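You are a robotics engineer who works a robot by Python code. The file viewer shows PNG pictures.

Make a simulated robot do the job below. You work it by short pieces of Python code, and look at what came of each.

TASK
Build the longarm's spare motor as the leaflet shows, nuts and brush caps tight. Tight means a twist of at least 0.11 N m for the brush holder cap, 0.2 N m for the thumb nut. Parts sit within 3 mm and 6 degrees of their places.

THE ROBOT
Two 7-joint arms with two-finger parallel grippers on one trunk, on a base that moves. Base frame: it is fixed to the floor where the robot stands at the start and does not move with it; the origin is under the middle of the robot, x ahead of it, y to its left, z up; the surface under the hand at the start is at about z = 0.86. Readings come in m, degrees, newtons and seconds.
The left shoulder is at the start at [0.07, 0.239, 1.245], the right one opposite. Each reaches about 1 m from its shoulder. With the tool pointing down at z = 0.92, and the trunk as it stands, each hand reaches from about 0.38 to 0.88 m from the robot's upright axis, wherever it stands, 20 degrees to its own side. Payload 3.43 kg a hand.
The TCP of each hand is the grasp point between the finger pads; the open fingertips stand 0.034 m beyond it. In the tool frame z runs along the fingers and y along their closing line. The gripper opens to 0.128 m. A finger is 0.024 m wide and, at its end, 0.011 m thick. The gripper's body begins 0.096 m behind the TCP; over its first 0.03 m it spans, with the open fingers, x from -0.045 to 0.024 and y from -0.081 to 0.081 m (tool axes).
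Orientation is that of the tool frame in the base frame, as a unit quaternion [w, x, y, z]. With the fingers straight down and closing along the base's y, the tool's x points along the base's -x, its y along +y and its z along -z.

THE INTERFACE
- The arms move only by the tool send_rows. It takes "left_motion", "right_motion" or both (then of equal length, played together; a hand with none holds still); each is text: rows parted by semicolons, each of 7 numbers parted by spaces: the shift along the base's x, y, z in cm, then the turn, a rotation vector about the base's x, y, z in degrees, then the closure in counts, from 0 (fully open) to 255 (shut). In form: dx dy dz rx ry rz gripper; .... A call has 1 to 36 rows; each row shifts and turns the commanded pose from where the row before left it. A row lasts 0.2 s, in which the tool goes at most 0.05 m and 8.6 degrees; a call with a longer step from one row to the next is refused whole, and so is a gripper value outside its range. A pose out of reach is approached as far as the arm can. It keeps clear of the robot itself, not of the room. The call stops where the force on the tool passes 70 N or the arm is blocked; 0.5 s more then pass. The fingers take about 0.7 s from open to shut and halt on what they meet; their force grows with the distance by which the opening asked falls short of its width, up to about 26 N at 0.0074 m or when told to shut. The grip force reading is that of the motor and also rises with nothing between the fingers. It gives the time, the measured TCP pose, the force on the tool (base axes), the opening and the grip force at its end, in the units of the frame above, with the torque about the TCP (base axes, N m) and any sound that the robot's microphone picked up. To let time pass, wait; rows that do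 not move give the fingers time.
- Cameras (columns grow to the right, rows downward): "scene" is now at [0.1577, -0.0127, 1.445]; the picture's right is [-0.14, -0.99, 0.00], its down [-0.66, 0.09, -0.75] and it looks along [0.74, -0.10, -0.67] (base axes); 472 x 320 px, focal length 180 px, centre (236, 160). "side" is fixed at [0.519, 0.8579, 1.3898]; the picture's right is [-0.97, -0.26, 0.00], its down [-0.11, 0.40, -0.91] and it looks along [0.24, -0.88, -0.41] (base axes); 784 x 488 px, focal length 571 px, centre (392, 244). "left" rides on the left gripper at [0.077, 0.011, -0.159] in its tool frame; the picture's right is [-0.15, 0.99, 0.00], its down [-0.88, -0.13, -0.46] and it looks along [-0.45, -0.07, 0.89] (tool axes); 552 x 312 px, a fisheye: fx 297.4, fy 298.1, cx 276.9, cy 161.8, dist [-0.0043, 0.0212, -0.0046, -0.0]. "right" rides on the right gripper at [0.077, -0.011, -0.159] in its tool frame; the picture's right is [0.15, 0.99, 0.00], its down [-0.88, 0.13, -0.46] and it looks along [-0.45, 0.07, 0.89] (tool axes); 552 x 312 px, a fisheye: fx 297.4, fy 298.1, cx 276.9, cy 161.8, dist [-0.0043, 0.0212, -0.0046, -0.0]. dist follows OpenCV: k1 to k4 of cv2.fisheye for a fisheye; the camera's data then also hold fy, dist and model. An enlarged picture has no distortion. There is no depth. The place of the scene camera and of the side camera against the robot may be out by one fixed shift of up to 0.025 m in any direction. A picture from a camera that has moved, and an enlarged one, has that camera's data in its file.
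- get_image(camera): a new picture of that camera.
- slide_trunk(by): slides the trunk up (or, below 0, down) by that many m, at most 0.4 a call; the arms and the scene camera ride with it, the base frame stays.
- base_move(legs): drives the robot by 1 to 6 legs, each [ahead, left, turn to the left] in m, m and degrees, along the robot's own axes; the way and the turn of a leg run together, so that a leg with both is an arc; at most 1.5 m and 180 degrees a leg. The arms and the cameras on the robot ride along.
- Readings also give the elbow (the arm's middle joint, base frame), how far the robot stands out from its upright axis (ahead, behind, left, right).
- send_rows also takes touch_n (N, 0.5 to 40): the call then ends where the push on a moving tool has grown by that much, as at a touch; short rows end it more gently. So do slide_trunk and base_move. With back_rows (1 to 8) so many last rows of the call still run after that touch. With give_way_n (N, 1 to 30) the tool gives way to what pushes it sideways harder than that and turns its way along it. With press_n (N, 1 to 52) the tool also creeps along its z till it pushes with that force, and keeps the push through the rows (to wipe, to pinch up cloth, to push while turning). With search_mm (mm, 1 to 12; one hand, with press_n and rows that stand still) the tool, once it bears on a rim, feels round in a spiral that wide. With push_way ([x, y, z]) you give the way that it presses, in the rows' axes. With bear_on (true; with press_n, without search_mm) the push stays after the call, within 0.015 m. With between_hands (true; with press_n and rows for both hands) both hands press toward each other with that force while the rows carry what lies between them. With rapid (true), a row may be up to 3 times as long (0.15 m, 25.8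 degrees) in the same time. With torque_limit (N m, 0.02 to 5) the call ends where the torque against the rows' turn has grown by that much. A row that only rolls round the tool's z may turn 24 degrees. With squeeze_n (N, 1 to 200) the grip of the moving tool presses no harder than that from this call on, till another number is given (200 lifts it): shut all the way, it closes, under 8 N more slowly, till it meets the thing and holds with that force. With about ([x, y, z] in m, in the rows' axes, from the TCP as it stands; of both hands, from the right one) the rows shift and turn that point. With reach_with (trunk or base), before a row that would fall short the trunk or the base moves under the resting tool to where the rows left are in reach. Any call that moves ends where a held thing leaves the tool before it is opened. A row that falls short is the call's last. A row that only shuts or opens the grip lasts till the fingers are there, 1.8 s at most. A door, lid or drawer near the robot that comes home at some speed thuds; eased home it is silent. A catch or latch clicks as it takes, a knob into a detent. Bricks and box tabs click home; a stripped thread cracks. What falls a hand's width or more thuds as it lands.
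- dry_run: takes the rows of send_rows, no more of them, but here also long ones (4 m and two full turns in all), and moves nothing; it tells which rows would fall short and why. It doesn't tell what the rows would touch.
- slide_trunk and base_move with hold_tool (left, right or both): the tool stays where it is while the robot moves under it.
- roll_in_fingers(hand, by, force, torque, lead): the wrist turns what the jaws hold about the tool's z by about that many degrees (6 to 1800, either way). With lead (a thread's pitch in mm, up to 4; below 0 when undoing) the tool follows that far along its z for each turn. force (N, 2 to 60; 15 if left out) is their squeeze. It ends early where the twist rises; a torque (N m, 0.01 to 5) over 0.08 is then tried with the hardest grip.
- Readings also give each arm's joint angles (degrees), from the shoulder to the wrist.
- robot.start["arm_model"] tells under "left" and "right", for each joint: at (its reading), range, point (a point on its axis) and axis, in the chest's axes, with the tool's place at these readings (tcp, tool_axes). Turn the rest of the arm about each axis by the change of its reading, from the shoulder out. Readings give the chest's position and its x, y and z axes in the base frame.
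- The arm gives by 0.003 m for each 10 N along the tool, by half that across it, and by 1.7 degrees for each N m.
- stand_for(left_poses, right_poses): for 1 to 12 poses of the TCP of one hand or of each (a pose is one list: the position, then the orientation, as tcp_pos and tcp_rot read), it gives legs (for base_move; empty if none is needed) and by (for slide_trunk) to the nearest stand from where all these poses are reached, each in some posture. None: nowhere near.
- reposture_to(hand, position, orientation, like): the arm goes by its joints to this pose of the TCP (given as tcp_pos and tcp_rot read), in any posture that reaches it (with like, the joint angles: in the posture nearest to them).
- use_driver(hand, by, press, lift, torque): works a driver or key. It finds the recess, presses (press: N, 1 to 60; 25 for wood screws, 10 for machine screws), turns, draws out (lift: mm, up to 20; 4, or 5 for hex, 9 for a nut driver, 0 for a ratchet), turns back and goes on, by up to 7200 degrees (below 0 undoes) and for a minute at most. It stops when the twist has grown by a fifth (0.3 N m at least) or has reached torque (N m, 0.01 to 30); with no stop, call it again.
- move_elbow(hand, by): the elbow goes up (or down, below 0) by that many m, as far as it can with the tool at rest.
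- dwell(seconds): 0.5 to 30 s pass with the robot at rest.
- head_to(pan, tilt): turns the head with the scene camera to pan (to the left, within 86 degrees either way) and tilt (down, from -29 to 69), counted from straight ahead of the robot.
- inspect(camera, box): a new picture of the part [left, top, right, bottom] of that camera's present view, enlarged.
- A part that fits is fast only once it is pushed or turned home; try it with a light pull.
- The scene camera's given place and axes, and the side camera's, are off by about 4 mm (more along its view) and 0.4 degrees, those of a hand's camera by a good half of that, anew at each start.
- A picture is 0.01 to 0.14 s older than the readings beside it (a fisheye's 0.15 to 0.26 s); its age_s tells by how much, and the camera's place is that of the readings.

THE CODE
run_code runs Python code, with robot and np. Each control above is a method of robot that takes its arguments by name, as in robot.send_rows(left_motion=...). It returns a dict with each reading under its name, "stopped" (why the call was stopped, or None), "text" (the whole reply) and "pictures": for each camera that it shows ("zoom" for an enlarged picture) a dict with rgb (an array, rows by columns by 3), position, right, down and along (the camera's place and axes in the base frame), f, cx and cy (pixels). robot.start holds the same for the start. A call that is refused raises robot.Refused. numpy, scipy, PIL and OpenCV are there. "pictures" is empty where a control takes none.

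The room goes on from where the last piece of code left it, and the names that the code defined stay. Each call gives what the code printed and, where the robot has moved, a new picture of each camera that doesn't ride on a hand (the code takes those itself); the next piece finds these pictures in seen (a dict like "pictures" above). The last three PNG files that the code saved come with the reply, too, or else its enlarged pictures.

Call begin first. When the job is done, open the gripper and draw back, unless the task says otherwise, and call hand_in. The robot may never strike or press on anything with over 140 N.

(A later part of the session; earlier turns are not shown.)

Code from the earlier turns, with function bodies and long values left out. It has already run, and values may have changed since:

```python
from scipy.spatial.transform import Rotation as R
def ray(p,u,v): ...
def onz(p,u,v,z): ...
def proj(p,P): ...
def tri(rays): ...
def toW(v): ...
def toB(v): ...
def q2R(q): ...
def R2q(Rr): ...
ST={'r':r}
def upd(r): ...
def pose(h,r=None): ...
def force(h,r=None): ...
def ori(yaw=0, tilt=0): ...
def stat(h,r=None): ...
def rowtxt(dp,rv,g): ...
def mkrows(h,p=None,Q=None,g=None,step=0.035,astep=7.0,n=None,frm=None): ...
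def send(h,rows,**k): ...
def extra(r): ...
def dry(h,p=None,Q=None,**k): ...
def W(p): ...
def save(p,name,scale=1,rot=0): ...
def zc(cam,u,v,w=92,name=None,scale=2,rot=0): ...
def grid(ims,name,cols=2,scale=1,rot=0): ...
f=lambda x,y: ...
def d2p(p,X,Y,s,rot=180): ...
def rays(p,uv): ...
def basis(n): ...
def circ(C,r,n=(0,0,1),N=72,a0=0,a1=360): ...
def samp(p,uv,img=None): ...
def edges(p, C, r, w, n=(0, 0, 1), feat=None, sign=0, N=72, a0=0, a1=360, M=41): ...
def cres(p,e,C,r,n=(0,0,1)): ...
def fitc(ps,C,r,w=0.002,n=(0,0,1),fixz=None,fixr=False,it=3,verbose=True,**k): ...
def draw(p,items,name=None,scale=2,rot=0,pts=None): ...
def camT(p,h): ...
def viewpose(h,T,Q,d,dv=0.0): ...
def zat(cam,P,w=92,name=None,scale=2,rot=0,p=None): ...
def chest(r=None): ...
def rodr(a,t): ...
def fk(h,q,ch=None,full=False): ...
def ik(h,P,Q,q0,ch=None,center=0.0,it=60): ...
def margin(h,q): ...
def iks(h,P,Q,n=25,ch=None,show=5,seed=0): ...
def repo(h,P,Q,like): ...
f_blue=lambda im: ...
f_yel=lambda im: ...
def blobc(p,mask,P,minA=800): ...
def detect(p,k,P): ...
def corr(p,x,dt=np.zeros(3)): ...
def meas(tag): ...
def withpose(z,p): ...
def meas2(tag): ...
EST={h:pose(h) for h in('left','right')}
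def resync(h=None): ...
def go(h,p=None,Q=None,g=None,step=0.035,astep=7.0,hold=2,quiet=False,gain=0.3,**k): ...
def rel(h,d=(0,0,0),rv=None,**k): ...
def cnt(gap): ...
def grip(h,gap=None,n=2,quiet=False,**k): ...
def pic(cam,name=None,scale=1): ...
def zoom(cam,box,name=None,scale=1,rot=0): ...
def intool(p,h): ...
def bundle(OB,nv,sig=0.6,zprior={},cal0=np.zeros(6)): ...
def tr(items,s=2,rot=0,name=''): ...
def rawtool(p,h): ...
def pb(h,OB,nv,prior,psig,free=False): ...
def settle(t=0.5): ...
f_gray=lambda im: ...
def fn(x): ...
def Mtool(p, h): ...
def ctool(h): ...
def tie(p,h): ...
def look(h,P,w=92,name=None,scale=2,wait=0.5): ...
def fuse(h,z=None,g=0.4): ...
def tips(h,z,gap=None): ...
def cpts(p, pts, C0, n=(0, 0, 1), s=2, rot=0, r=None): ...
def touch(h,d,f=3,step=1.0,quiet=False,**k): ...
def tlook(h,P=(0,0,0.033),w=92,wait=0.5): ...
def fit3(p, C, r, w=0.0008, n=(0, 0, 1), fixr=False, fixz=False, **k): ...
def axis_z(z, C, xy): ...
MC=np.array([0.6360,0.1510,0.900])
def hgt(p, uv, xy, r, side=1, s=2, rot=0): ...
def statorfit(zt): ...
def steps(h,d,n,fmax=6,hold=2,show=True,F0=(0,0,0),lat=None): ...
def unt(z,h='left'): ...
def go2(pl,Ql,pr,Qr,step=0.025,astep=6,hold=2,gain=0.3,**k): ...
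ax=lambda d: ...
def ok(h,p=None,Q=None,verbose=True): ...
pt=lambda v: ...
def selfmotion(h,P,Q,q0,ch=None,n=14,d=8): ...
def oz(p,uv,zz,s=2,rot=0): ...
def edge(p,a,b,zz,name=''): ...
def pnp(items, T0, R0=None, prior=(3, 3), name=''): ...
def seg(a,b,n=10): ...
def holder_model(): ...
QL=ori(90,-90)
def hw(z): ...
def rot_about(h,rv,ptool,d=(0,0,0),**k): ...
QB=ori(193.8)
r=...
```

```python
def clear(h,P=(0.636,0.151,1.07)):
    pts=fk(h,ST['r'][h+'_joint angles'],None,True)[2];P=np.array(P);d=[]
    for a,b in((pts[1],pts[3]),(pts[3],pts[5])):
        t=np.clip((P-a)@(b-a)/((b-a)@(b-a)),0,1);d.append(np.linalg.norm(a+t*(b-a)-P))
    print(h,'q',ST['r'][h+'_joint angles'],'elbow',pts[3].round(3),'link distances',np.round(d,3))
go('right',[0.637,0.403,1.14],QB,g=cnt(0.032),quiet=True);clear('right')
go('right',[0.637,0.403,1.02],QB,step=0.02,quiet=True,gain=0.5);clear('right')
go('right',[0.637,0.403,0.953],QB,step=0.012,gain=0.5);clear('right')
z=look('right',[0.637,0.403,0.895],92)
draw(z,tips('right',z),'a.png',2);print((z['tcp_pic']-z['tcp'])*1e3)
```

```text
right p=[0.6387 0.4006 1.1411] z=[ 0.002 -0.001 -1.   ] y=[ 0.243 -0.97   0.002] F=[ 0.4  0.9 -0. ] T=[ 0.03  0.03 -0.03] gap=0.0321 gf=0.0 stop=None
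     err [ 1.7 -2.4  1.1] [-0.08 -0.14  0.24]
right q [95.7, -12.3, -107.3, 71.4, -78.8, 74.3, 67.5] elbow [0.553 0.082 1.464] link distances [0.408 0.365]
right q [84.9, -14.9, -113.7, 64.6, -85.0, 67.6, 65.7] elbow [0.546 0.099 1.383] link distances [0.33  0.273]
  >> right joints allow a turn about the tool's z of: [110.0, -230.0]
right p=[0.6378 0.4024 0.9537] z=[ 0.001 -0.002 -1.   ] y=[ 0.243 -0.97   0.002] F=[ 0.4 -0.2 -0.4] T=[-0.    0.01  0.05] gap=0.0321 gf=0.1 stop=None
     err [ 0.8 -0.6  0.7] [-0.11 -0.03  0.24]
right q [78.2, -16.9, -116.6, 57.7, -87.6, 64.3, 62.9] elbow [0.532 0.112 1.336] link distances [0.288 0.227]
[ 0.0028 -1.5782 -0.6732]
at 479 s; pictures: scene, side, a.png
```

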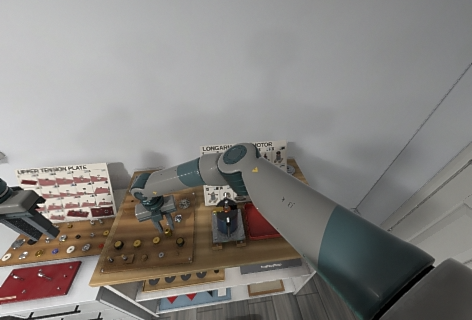

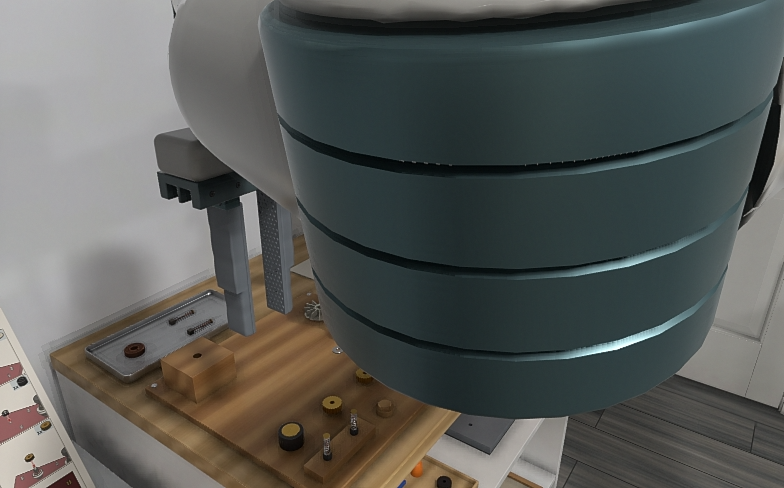

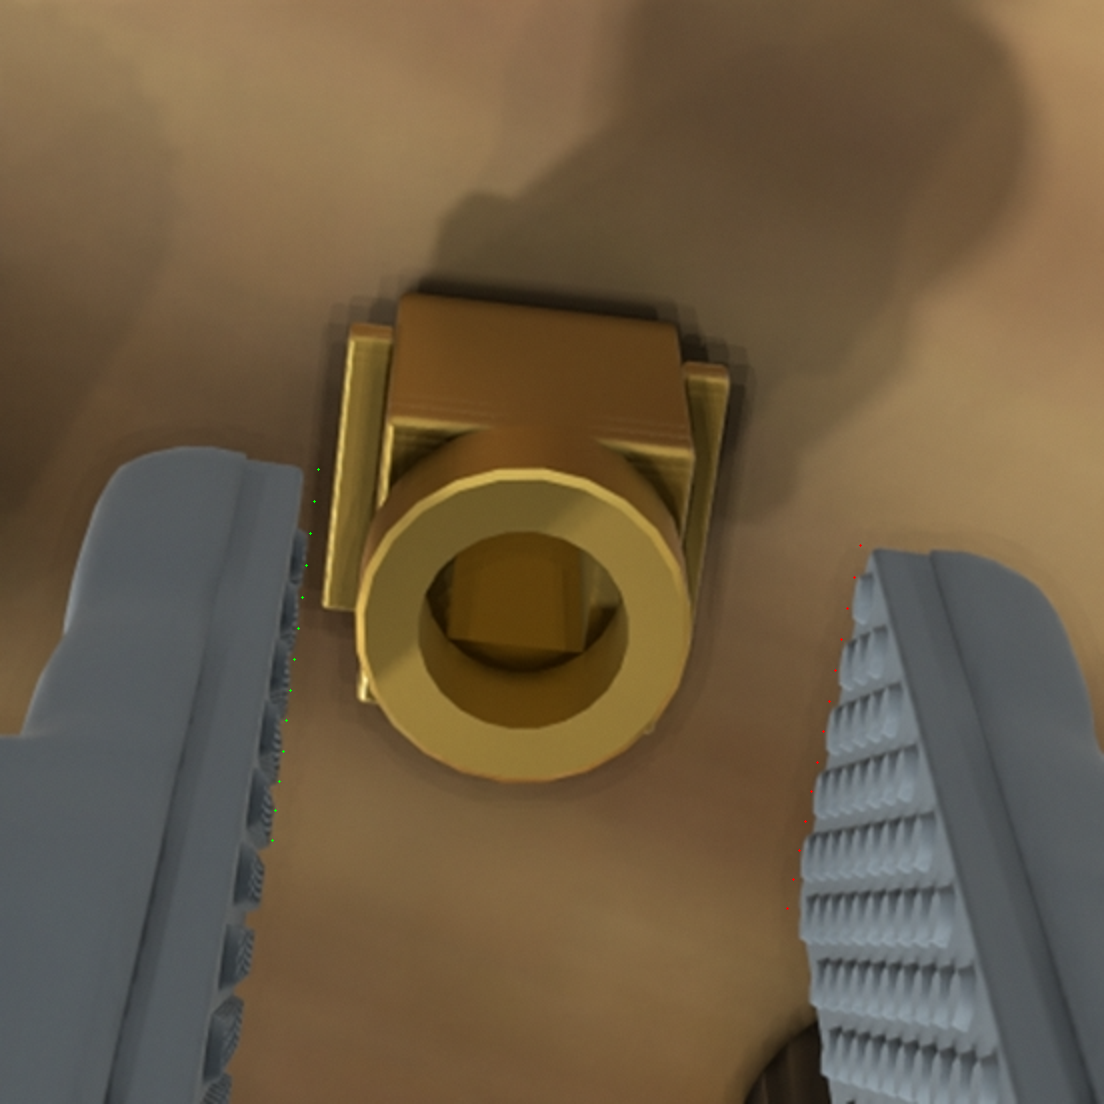

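```python
edge(z,(405,295),(677,324),0.872,'foot');edge(z,(391,421),(692,450),0.9007,'body top');edge(z,(349,336),(323,607),0.884,'rib');A,B=edge(z,(349,336),(728,378),0.884,'span')
Cn,rn=cpts(z,[(356,622),(692,626),(524,467),(524,782)],0.9093)
Cn,rn,_=fitc(z,Cn,rn,0.0006)
```

```text
foot [643.89 416.78 872.  ] [649.16 398.09 872.  ] len 19.42 ang -74.27
body top [643.85 416.73 900.7 ] [649.22 398.27 900.7 ] len 19.23 ang -73.78
rib [643.14 420.14 884.  ] [624.19 414.97 884.  ] len 19.64 ang -164.76
span [643.14 420.14 884.  ] [650.03 395.19 884.  ] len 25.88 ang -74.56
pts circle [637.09 404.92 909.3 ] dia 21.03 res [ 0.  0. -0. -0.]
circle [0.637  0.4049 0.9093] dia 20.95 mad 0.032 n 76
at 479 s; pictures: none, as the robot has not moved
```

```python
QB=ori(195.6)
go('right',[Cn[0],Cn[1],0.936],QB,step=0.005,gain=0)
z=look('right',[Cn[0],Cn[1],0.9],92)
C,_,_=fitc(z,Cn,rn,0.0015);d=(C-z['tcp'])*1e3;print(d,(z['tcp_pic']-z['tcp'])*1e3)
if 0.3<np.hypot(*d[:2])<2.5: rel('right',[d[0],d[1],0],quiet=True)
grip('right',None,n=4,squeeze_n=22)
rel('right',[0,0,25],step=0.005)
def holder_model():
    P=[circ([0,0,0.3],10.47,N=36),circ([0,0,0],6.5,N=24)]
    for zz in(9,37.7):
        for s in(-1,1): P+=[seg([s*10,-10,zz],[s*10,10,zz]),seg([-10,s*10,zz],[10,s*10,zz])]
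    for s in(-1,1):
        P+=[seg([10,s*10,9],[10,s*10,37.7]),seg([-10,s*13.1,25.3],[10,s*13.1,25.3]),seg([10,s*13.1,25.3],[10,s*10,25.3],4),seg([10,s*13.1,28.7],[10,s*10,28.7],4)]
    return np.vstack(P)*1e-3
HM=holder_model()
zt=tlook('right',[0,0,0.04],92)
Cn2,_,_=fitc(zt,[0,0,0.0267],0.01047,0.001,fixr=True)
Ht=Cn2-[0,0,0.0003];HQ=R.identity();draw(zt,[Ht+HM],'a.png',2);
```

```text
>> right joints allow a turn about the tool's z of: [110.0, -230.0]
right p=[0.6378 0.4031 0.9342] z=[-0.005  0.003 -1.   ] y=[ 0.264 -0.965 -0.004] F=[ 0.5  0.  -0. ] T=[-0.02  0.    0.  ] gap=0.0321 gf=0.0 stop=None
     err [ 0.7 -1.8 -1.8] [ 0.15  0.29 -0.3 ]
circle [0.6366 0.4044 0.9093] dia 20.92 mad 0.042 n 74
[ -0.4639  -0.5395 -26.7   ] [ 0.5774 -1.725  -0.7315]
  >> right joints allow a turn about the tool's z of: [110.0, -230.0]
right p=[0.6364 0.4037 0.9351] z=[ 0.  0. -1.] y=[ 0.268 -0.963  0.   ] F=[0.1 0.2 0.3] T=[0.07 0.05 0.01] gap=0.0196 gf=21.0 stop=None
  >> right joints allow a turn about the tool's z of: [110.0, -230.0]
right p=[0.6362 0.4044 0.962 ] z=[ 0.  0. -1.] y=[ 0.268 -0.963  0.   ] F=[-0.2 -0.1 -0.6] T=[0.01 0.01 0.02] gap=0.0196 gf=20.7 stop=None
     err [-0.4 -0.   1. ] [-0.   -0.   -0.07]
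circle [-0.0026  0.0003  0.0331] dia 20.94 mad 0.07 n 75
at 485 s; pictures: scene, side, a.png
```

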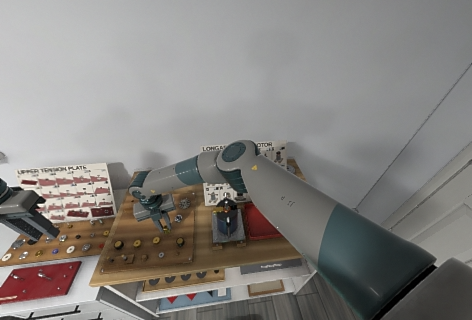

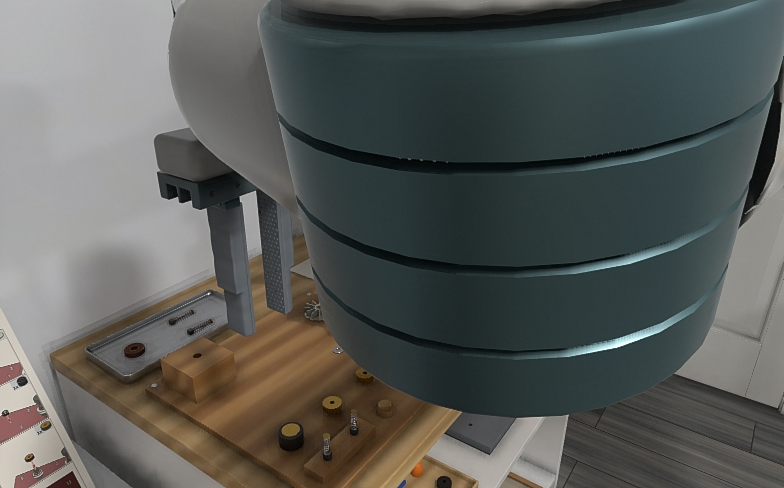

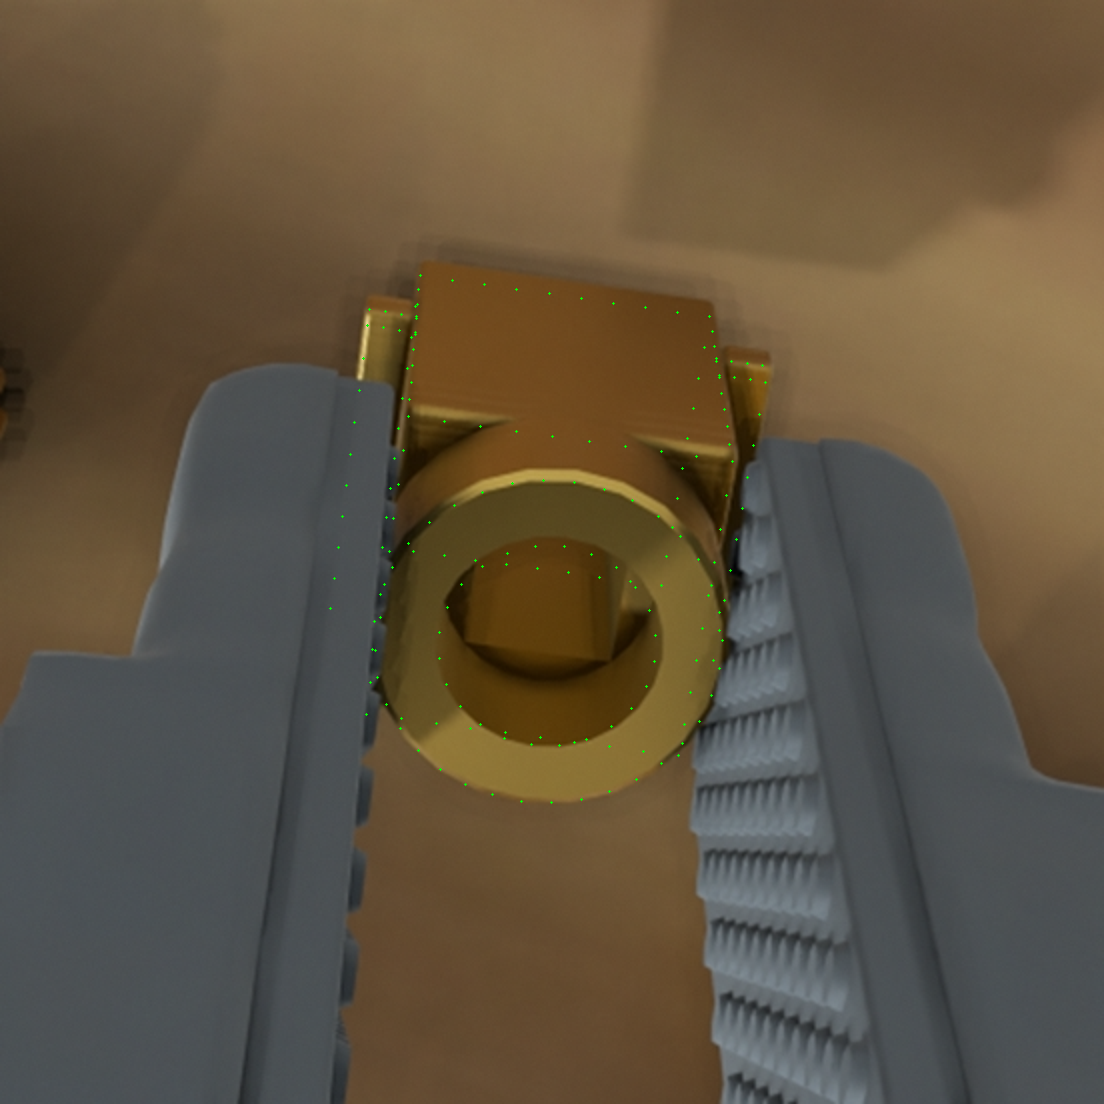

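```python
its=[(zt,m,uv,2,0) for m,uv in[((9.8,-9.8,37.7),(424,261)),((9.8,9.8,37.7),(712,301)),((9.8,-9.8,9),(413,405)),((9.8,9.8,9),(738,451)),((9.8,-13,25.3),(366,311)),((9.8,13,25.3),(772,367)),((0,0,0),(551,641))]]
Ht,HQ=pnp(its,[0,0,0.026],prior=(1,1))
QR=ori(270,-90)
go('right',[0.637,0.40,1.16],QB,step=0.03,quiet=True)
go('right',[0.62,0.0,1.16],ori(240),step=0.03,quiet=True);clear('right')
assert ok('right',[0.62,-0.02,1.10],QR)
go('right',[0.62,-0.02,1.10],QR,astep=5);clear('right')
assert ok('left',[0.61,0.30,1.15],ori(0,-10))
go('left',[0.61,0.30,1.15],ori(0,-10),g=0,quiet=True)
go('left',[0.62,0.135,1.14],ori(0,-10),gain=0.5)
zl=look('left',[MC[0],MC[1]-0.025,1.025],92,'b.png')
zt=tlook('right',[0,0,0.04],92,wait=0);draw(zt,[Ht+HQ.apply(HM)],'a.png',2);
```

```text
t [ 0.27  0.1  27.16] rot [ 0.16  0.25 -0.04] rms px 0.63
right p=[0.6183 0.0012 1.1623] z=[-0.003  0.003 -1.   ] y=[ 0.862 -0.507 -0.004] F=[-0.5 -0.3 -1. ] T=[0.02 0.03 0.03] gap=0.0196 gf=20.5 stop=None
     err [-1.7  1.2  2.3] [ 0.18  0.15 -0.48]
right q [103.4, 40.3, -113.6, 114.5, -86.6, 72.1, 12.3] elbow [ 0.483 -0.297  1.5  ] link distances [0.604 0.365]
  >> right joints allow a turn about the tool's z of: [320.0, -90.0]
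right p=[ 0.6221 -0.0198  1.098 ] z=[ 0.001  1.    -0.001] y=[ 1.    -0.001 -0.006] F=[-0.1 -0.1 -0.6] T=[-0.04  0.01 -0.05] gap=0.0196 gf=20.8 stop=None
     err [ 2.1  0.2 -2. ] [-0.06  0.34 -0.04]
right q [42.1, 54.8, -69.3, 83.1, -13.1, 63.8, -114.8] elbow [ 0.334 -0.377  1.24 ] link distances [0.6  0.41]
  >> left joints allow a turn about the tool's z of: [250.0, -90.0]
left p=[0.62   0.1364 1.1398] z=[-0.178  0.001 -0.984] y=[-0.002  1.     0.001] F=[ 0.2 -0.5  0.3] T=[-0.03 -0.    0.01] gap=0.1276 gf=0.0 stop=None
     err [-0.   1.4 -0.2] [0.06 0.26 0.11]
at 501 s; pictures: scene, side, b.png, a.png
```

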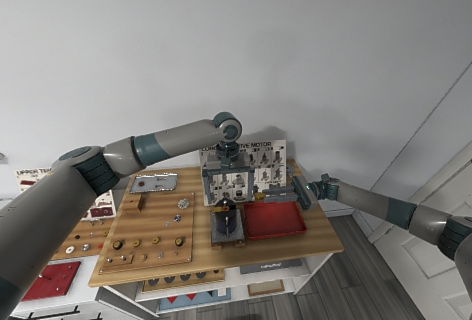

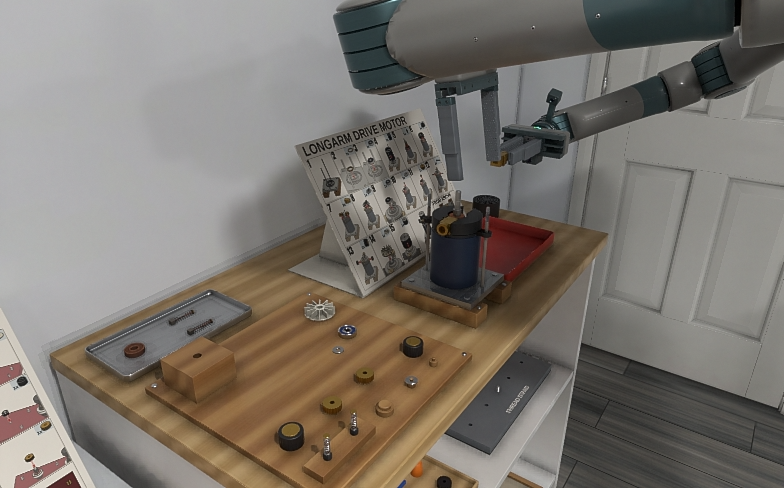

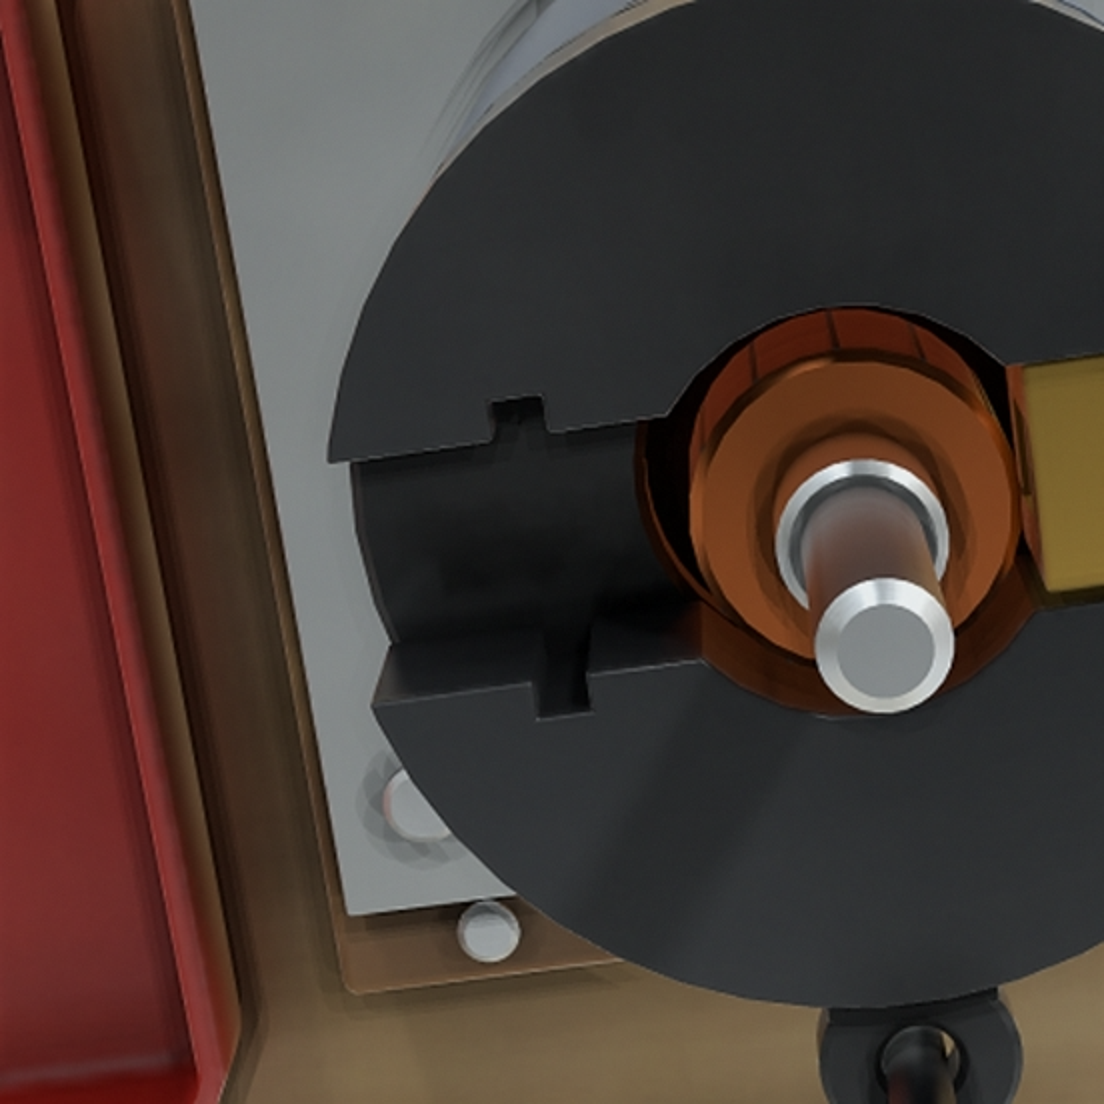

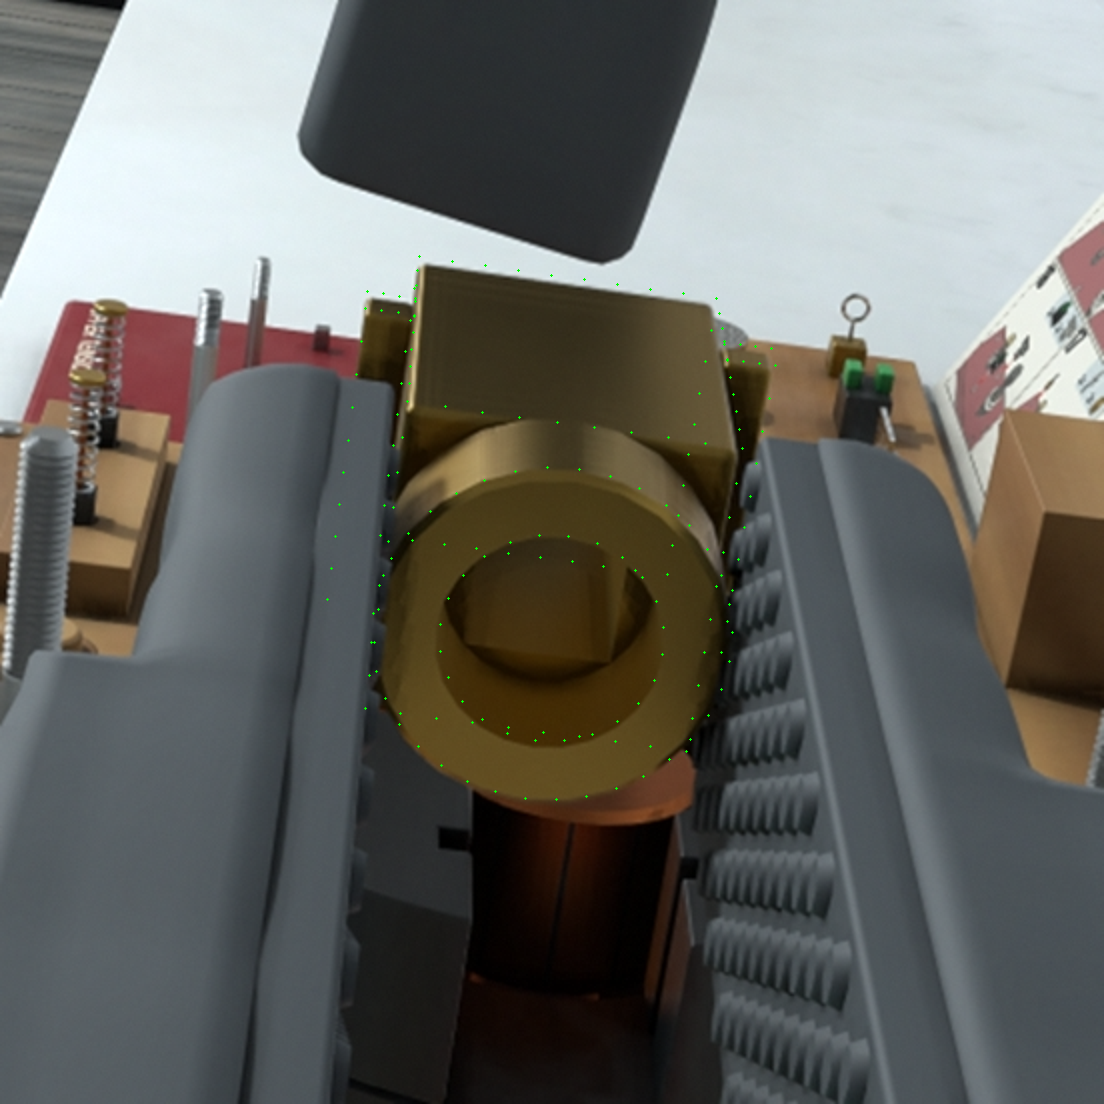

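```python
G={k:oz(zl,uv,1.025) for k,uv in{'n1':(489,402),'n2':(543,395),'f1':(538,719),'f2':(593,712),'cn':(328,462),'cf':(372,708),'in':(667,415),'if':(705,659)}.items()}
for k in G: print(k,(G[k]*1e3).round(2))
gR=(G['f1']+G['f2']+G['n1']+G['n2'])/4;d=G['in']+G['if']-G['cn']-G['cf'];yaw=-np.degrees(np.arctan2(d[0],d[1]));print(gR,yaw)
QR=ori(270+0.5,-90)
P=gR-QR.apply(Ht+[0,0,0.027]);P[2]=1.0385;print(P)
go('right',[P[0],-0.02,1.05],QR,step=0.015,quiet=True)
go('right',[P[0],P[1],1.045],QR,step=0.012,gain=0.5,quiet=True)
go('right',P,QR,step=0.003,gain=0.4)
z=look('right',[0.636,0.12,1.03],92);draw(z,[hw(z)(HM),np.array(list(G.values()))],'a.png',2)
zl=look('left',[MC[0],MC[1]-0.03,1.03],92,wait=0);draw(zl,[hw(z)(HM),np.array(list(G.values()))],'b.png',2);
```

```text
n1 [ 621.76  123.07 1025.  ]
n2 [ 621.8   127.61 1025.  ]
f1 [ 649.41  123.11 1025.  ]
f2 [ 649.42  127.85 1025.  ]
cn [ 624.94  108.95 1025.  ]
cf [ 646.53  109.18 1025.  ]
in [ 624.87  137.58 1025.  ]
if [ 646.08  137.94 1025.  ]
[0.6356 0.1254 1.025 ] 0.5119433772914707
[0.636  0.0713 1.0385]
  >> right joints allow a turn about the tool's z of: [330.0, -80.0]
right p=[0.6367 0.0724 1.0382] z=[-0.008  1.     0.001] y=[1.    0.008 0.001] F=[ 0.1 -0.1 -0.5] T=[-0.03  0.03 -0.03] gap=0.0196 gf=20.5 stop=None
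     err [ 0.7  1.2 -0.3] [ 0.07 -0.05 -0.02]
at 507 s; pictures: scene, side, a.png, b.png
```

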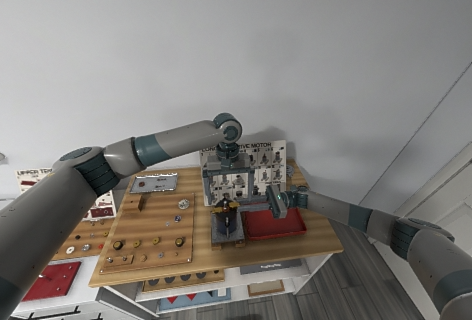

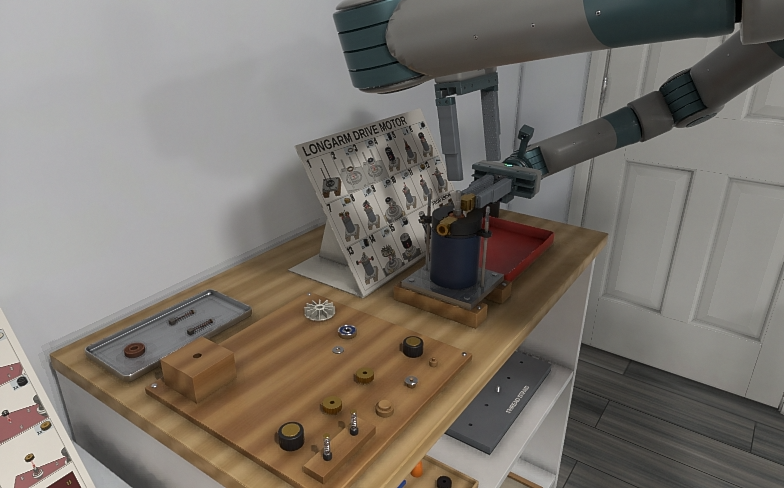

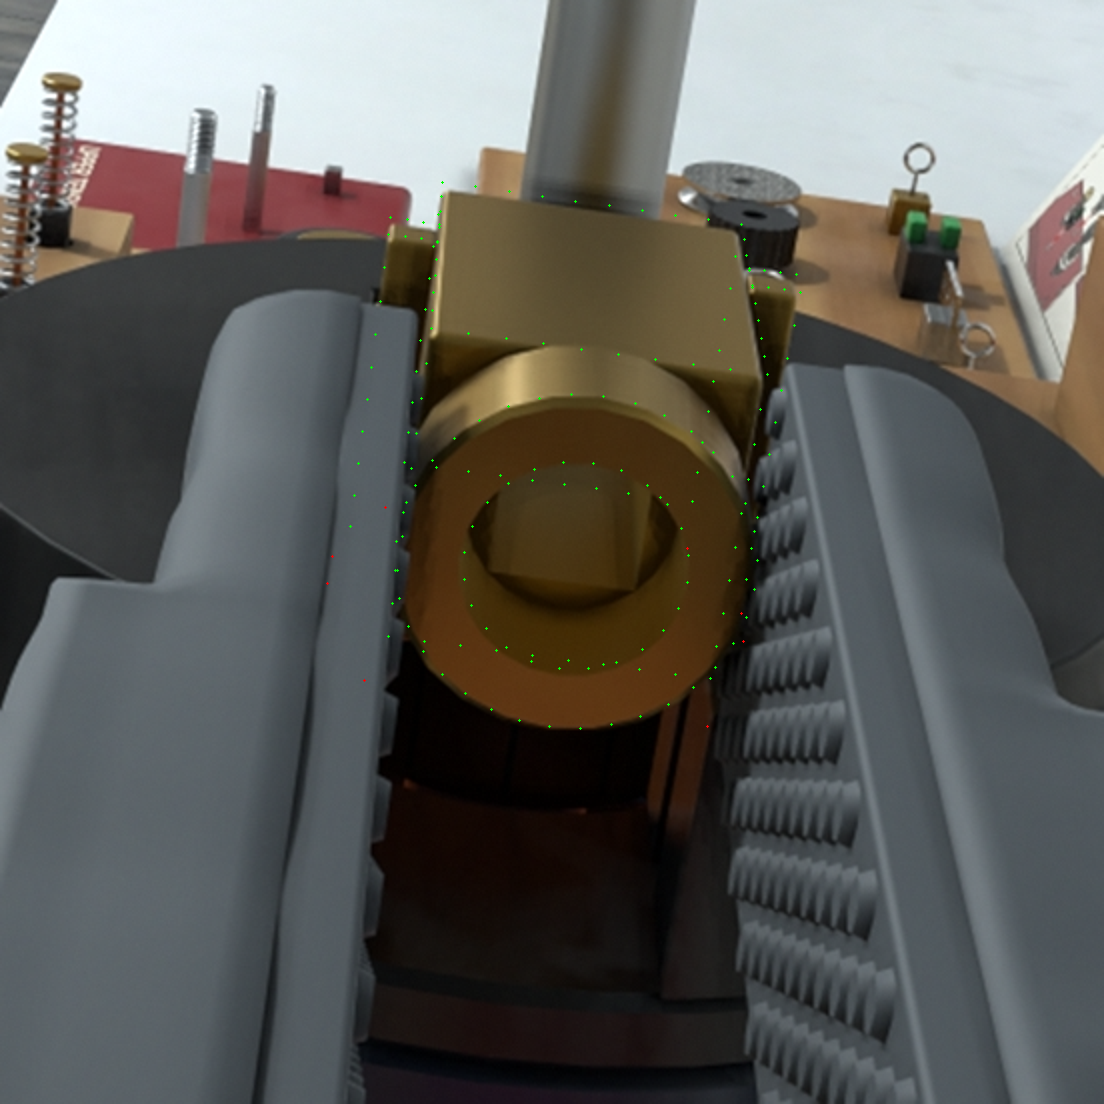

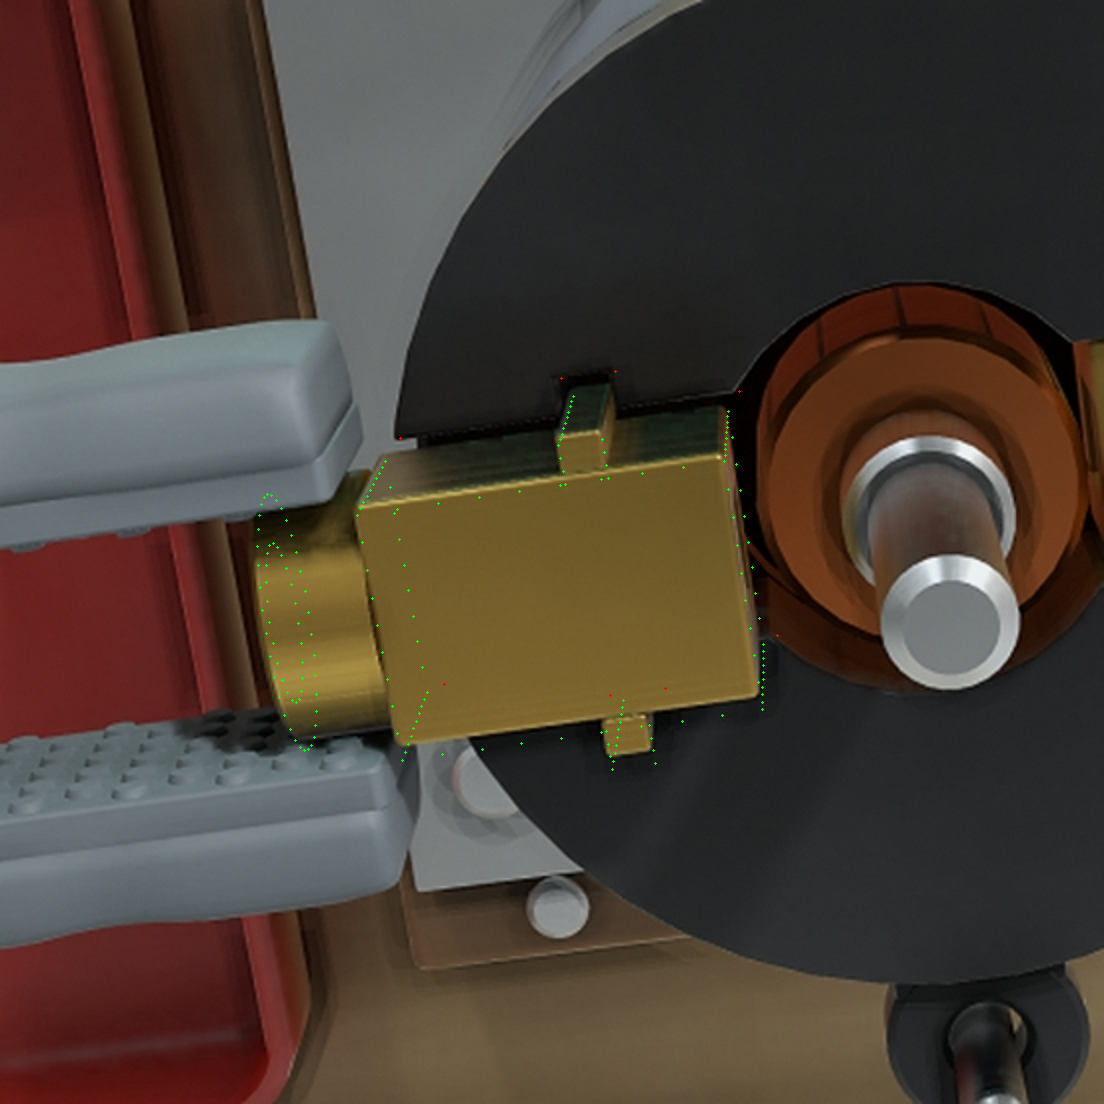

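```python
zt_=1.0385+0.010
Hc={k:oz(zl,uv,zt_) for k,uv in{'on':(358,507),'in':(725,456),'if':(759,695),'of':(397,746),'rn1':(556,434),'rn2':(602,428),'rf1':(607,757),'rf2':(653,750)}.items()}
rib=(Hc['rf1']+Hc['rf2']+Hc['rn1']+Hc['rn2'])/4;print('rib',rib*1e3)
d=Hc['in']+Hc['if']-Hc['on']-Hc['of'];print('yaw',-np.degrees(np.arctan2(d[0],d[1])))
off=(oz(zl,(395,438),1.025)-G['cn']+oz(zl,(735,392),1.025)-G['in'])/2;print(off*1e3)
dd=(gR+off-rib)*1e3;print(dd)
rel('right',[dd[0],dd[1],-1.5],quiet=True)
o=steps('right',[0,0,-1],7,2.5,F0=[0,0,-0.6],lat=3)
zl=look('left',[MC[0],MC[1]-0.03,1.03],92,'b.png')
```

```text
rib [ 634.8622  125.7308 1048.5   ]
yaw 0.4096718514437578
[-0.0335 -0.4583  0.    ]
[  0.7017  -0.7796 -23.5   ]
0 cmd [ 637.    70.9 1035.9] meas [ 636.9   70.7 1036.5] F [ 0.4 -0.  -0.8] T [-0.05  0.    0.01]  
1 cmd [ 637.    70.9 1034.9] meas [ 637.1   70.6 1036.1] F [-0.2 -0.2 -0.9] T [-0.07  0.02  0.01]  
2 cmd [ 637.    70.9 1033.9] meas [ 635.8   71.5 1036. ] F [-0.6 -0.4 -0.6] T [-0.05  0.01  0.04]  
3 cmd [ 637.    70.9 1032.9] meas [ 636.6   69.8 1034. ] F [ 0.1 -0.2 -0.7] T [-0.05 -0.02 -0.02]  
4 cmd [ 637.    70.9 1031.9] meas [ 636.4   70.7 1033.2] F [ 0.  -0.  -0.6] T [-0.02 -0.03 -0.03]  
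5 cmd [ 637.    70.9 1030.9] meas [ 637.1   70.6 1032.3] F [ 0.   0.3 -0.8] T [-0.03  0.01  0.01]  
6 cmd [ 637.    70.9 1029.9] meas [ 636.    71.6 1031.3] F [ 0.2 -0.1 -0.2] T [-0.04 -0.01 -0.05]
at 513 s; pictures: scene, side, b.png
```

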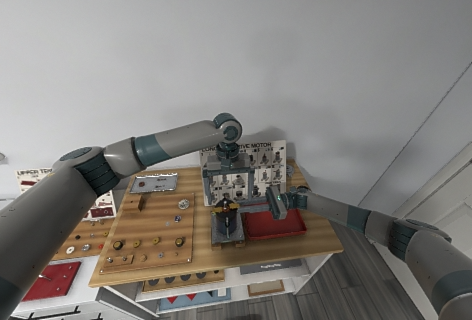

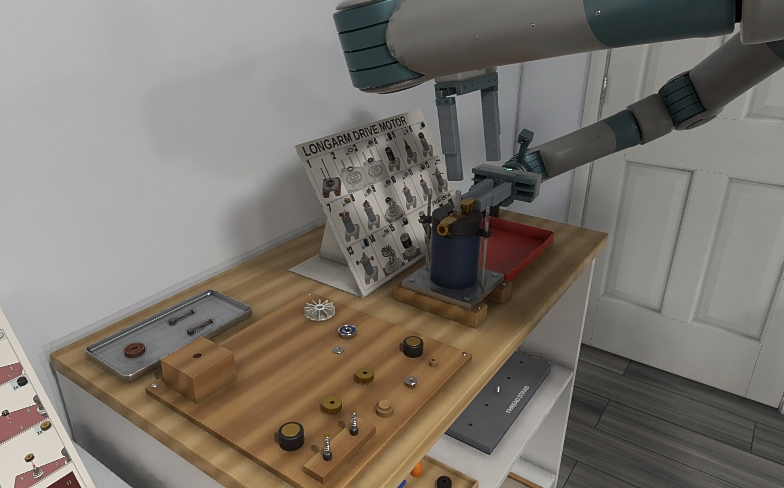

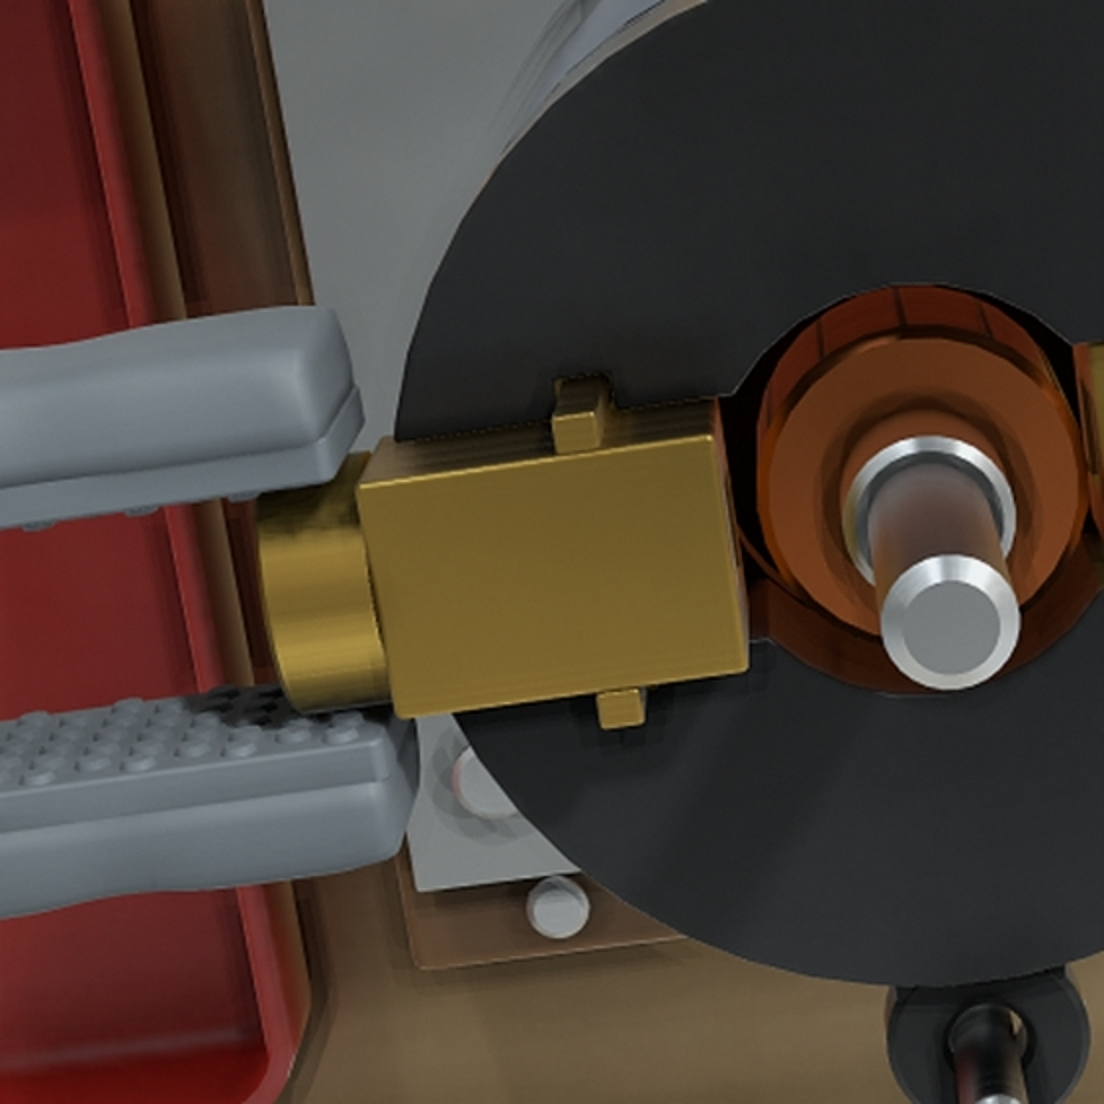

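```python
o=steps('right',[0,0,-2.5],5,2,F0=[0,0,-0.7],lat=3)
if force('right')[2]<1: o=steps('right',[0,0,-0.8],8,1.8,F0=[0,0,-0.7],lat=3)
if pose('right')[0][2]<1.018:
    rel('right',[0,0,0.7],quiet=True)
    grip('right',0.034,n=4,quiet=True)
    rel('right',[0,-40,0],step=0.01,quiet=True)
z=look('right',[0.636,0.105,1.015],92,'a.png')
zl=look('left',[MC[0],MC[1],1.03],140,'b.png',wait=0)
```

```text
0 cmd [ 637.    70.9 1027.4] meas [ 636.6   70.6 1028.2] F [-0.3 -0.4 -1.4] T [-0.01  0.02  0.  ]  
1 cmd [ 637.    70.9 1024.9] meas [ 637.1   70.1 1026.8] F [-0.   0.1 -0.8] T [-0.04  0.02  0.02]  
2 cmd [ 637.    70.9 1022.4] meas [ 637.    69.8 1024.3] F [ 0.  -0.2 -0.3] T [-0.03  0.02  0.03]  
3 cmd [ 637.    70.9 1019.9] meas [ 636.3   71.8 1020.5] F [ 0.4  0.1 -0.6] T [-0.07  0.01  0.  ]  
4 cmd [ 637.    70.9 1017.4] meas [ 636.    71.2 1018.4] F [-0.3  0.  -1. ] T [-0.04  0.01 -0.05]  
0 cmd [ 637.    70.9 1016.6] meas [ 636.4   71.3 1018. ] F [ 0.1  0.1 -0.6] T [-0.06 -0.01  0.02]  
1 cmd [ 637.    70.9 1015.8] meas [ 636.4   71.5 1017. ] F [ 0.2 -0.2 -1. ] T [ 0.    0.   -0.01]  
2 cmd [ 637.    70.9 1015. ] meas [ 635.8   71.7 1016.6] F [-0.1  0.  -0.9] T [ 0.01 -0.02 -0.02]  
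3 cmd [ 637.    70.9 1014.2] meas [ 637.3   70.5 1016.4] F [ 0.3 -0.2 -0.1] T [0.04 0.   0.02]  
4 cmd [ 637.    70.9 1013.4] meas [ 637.1   70.5 1016.3] F [ 1.1 -0.3  2.4] T [ 0.08  0.04 -0.05]
at 524 s; pictures: scene, side, a.png, b.png
```

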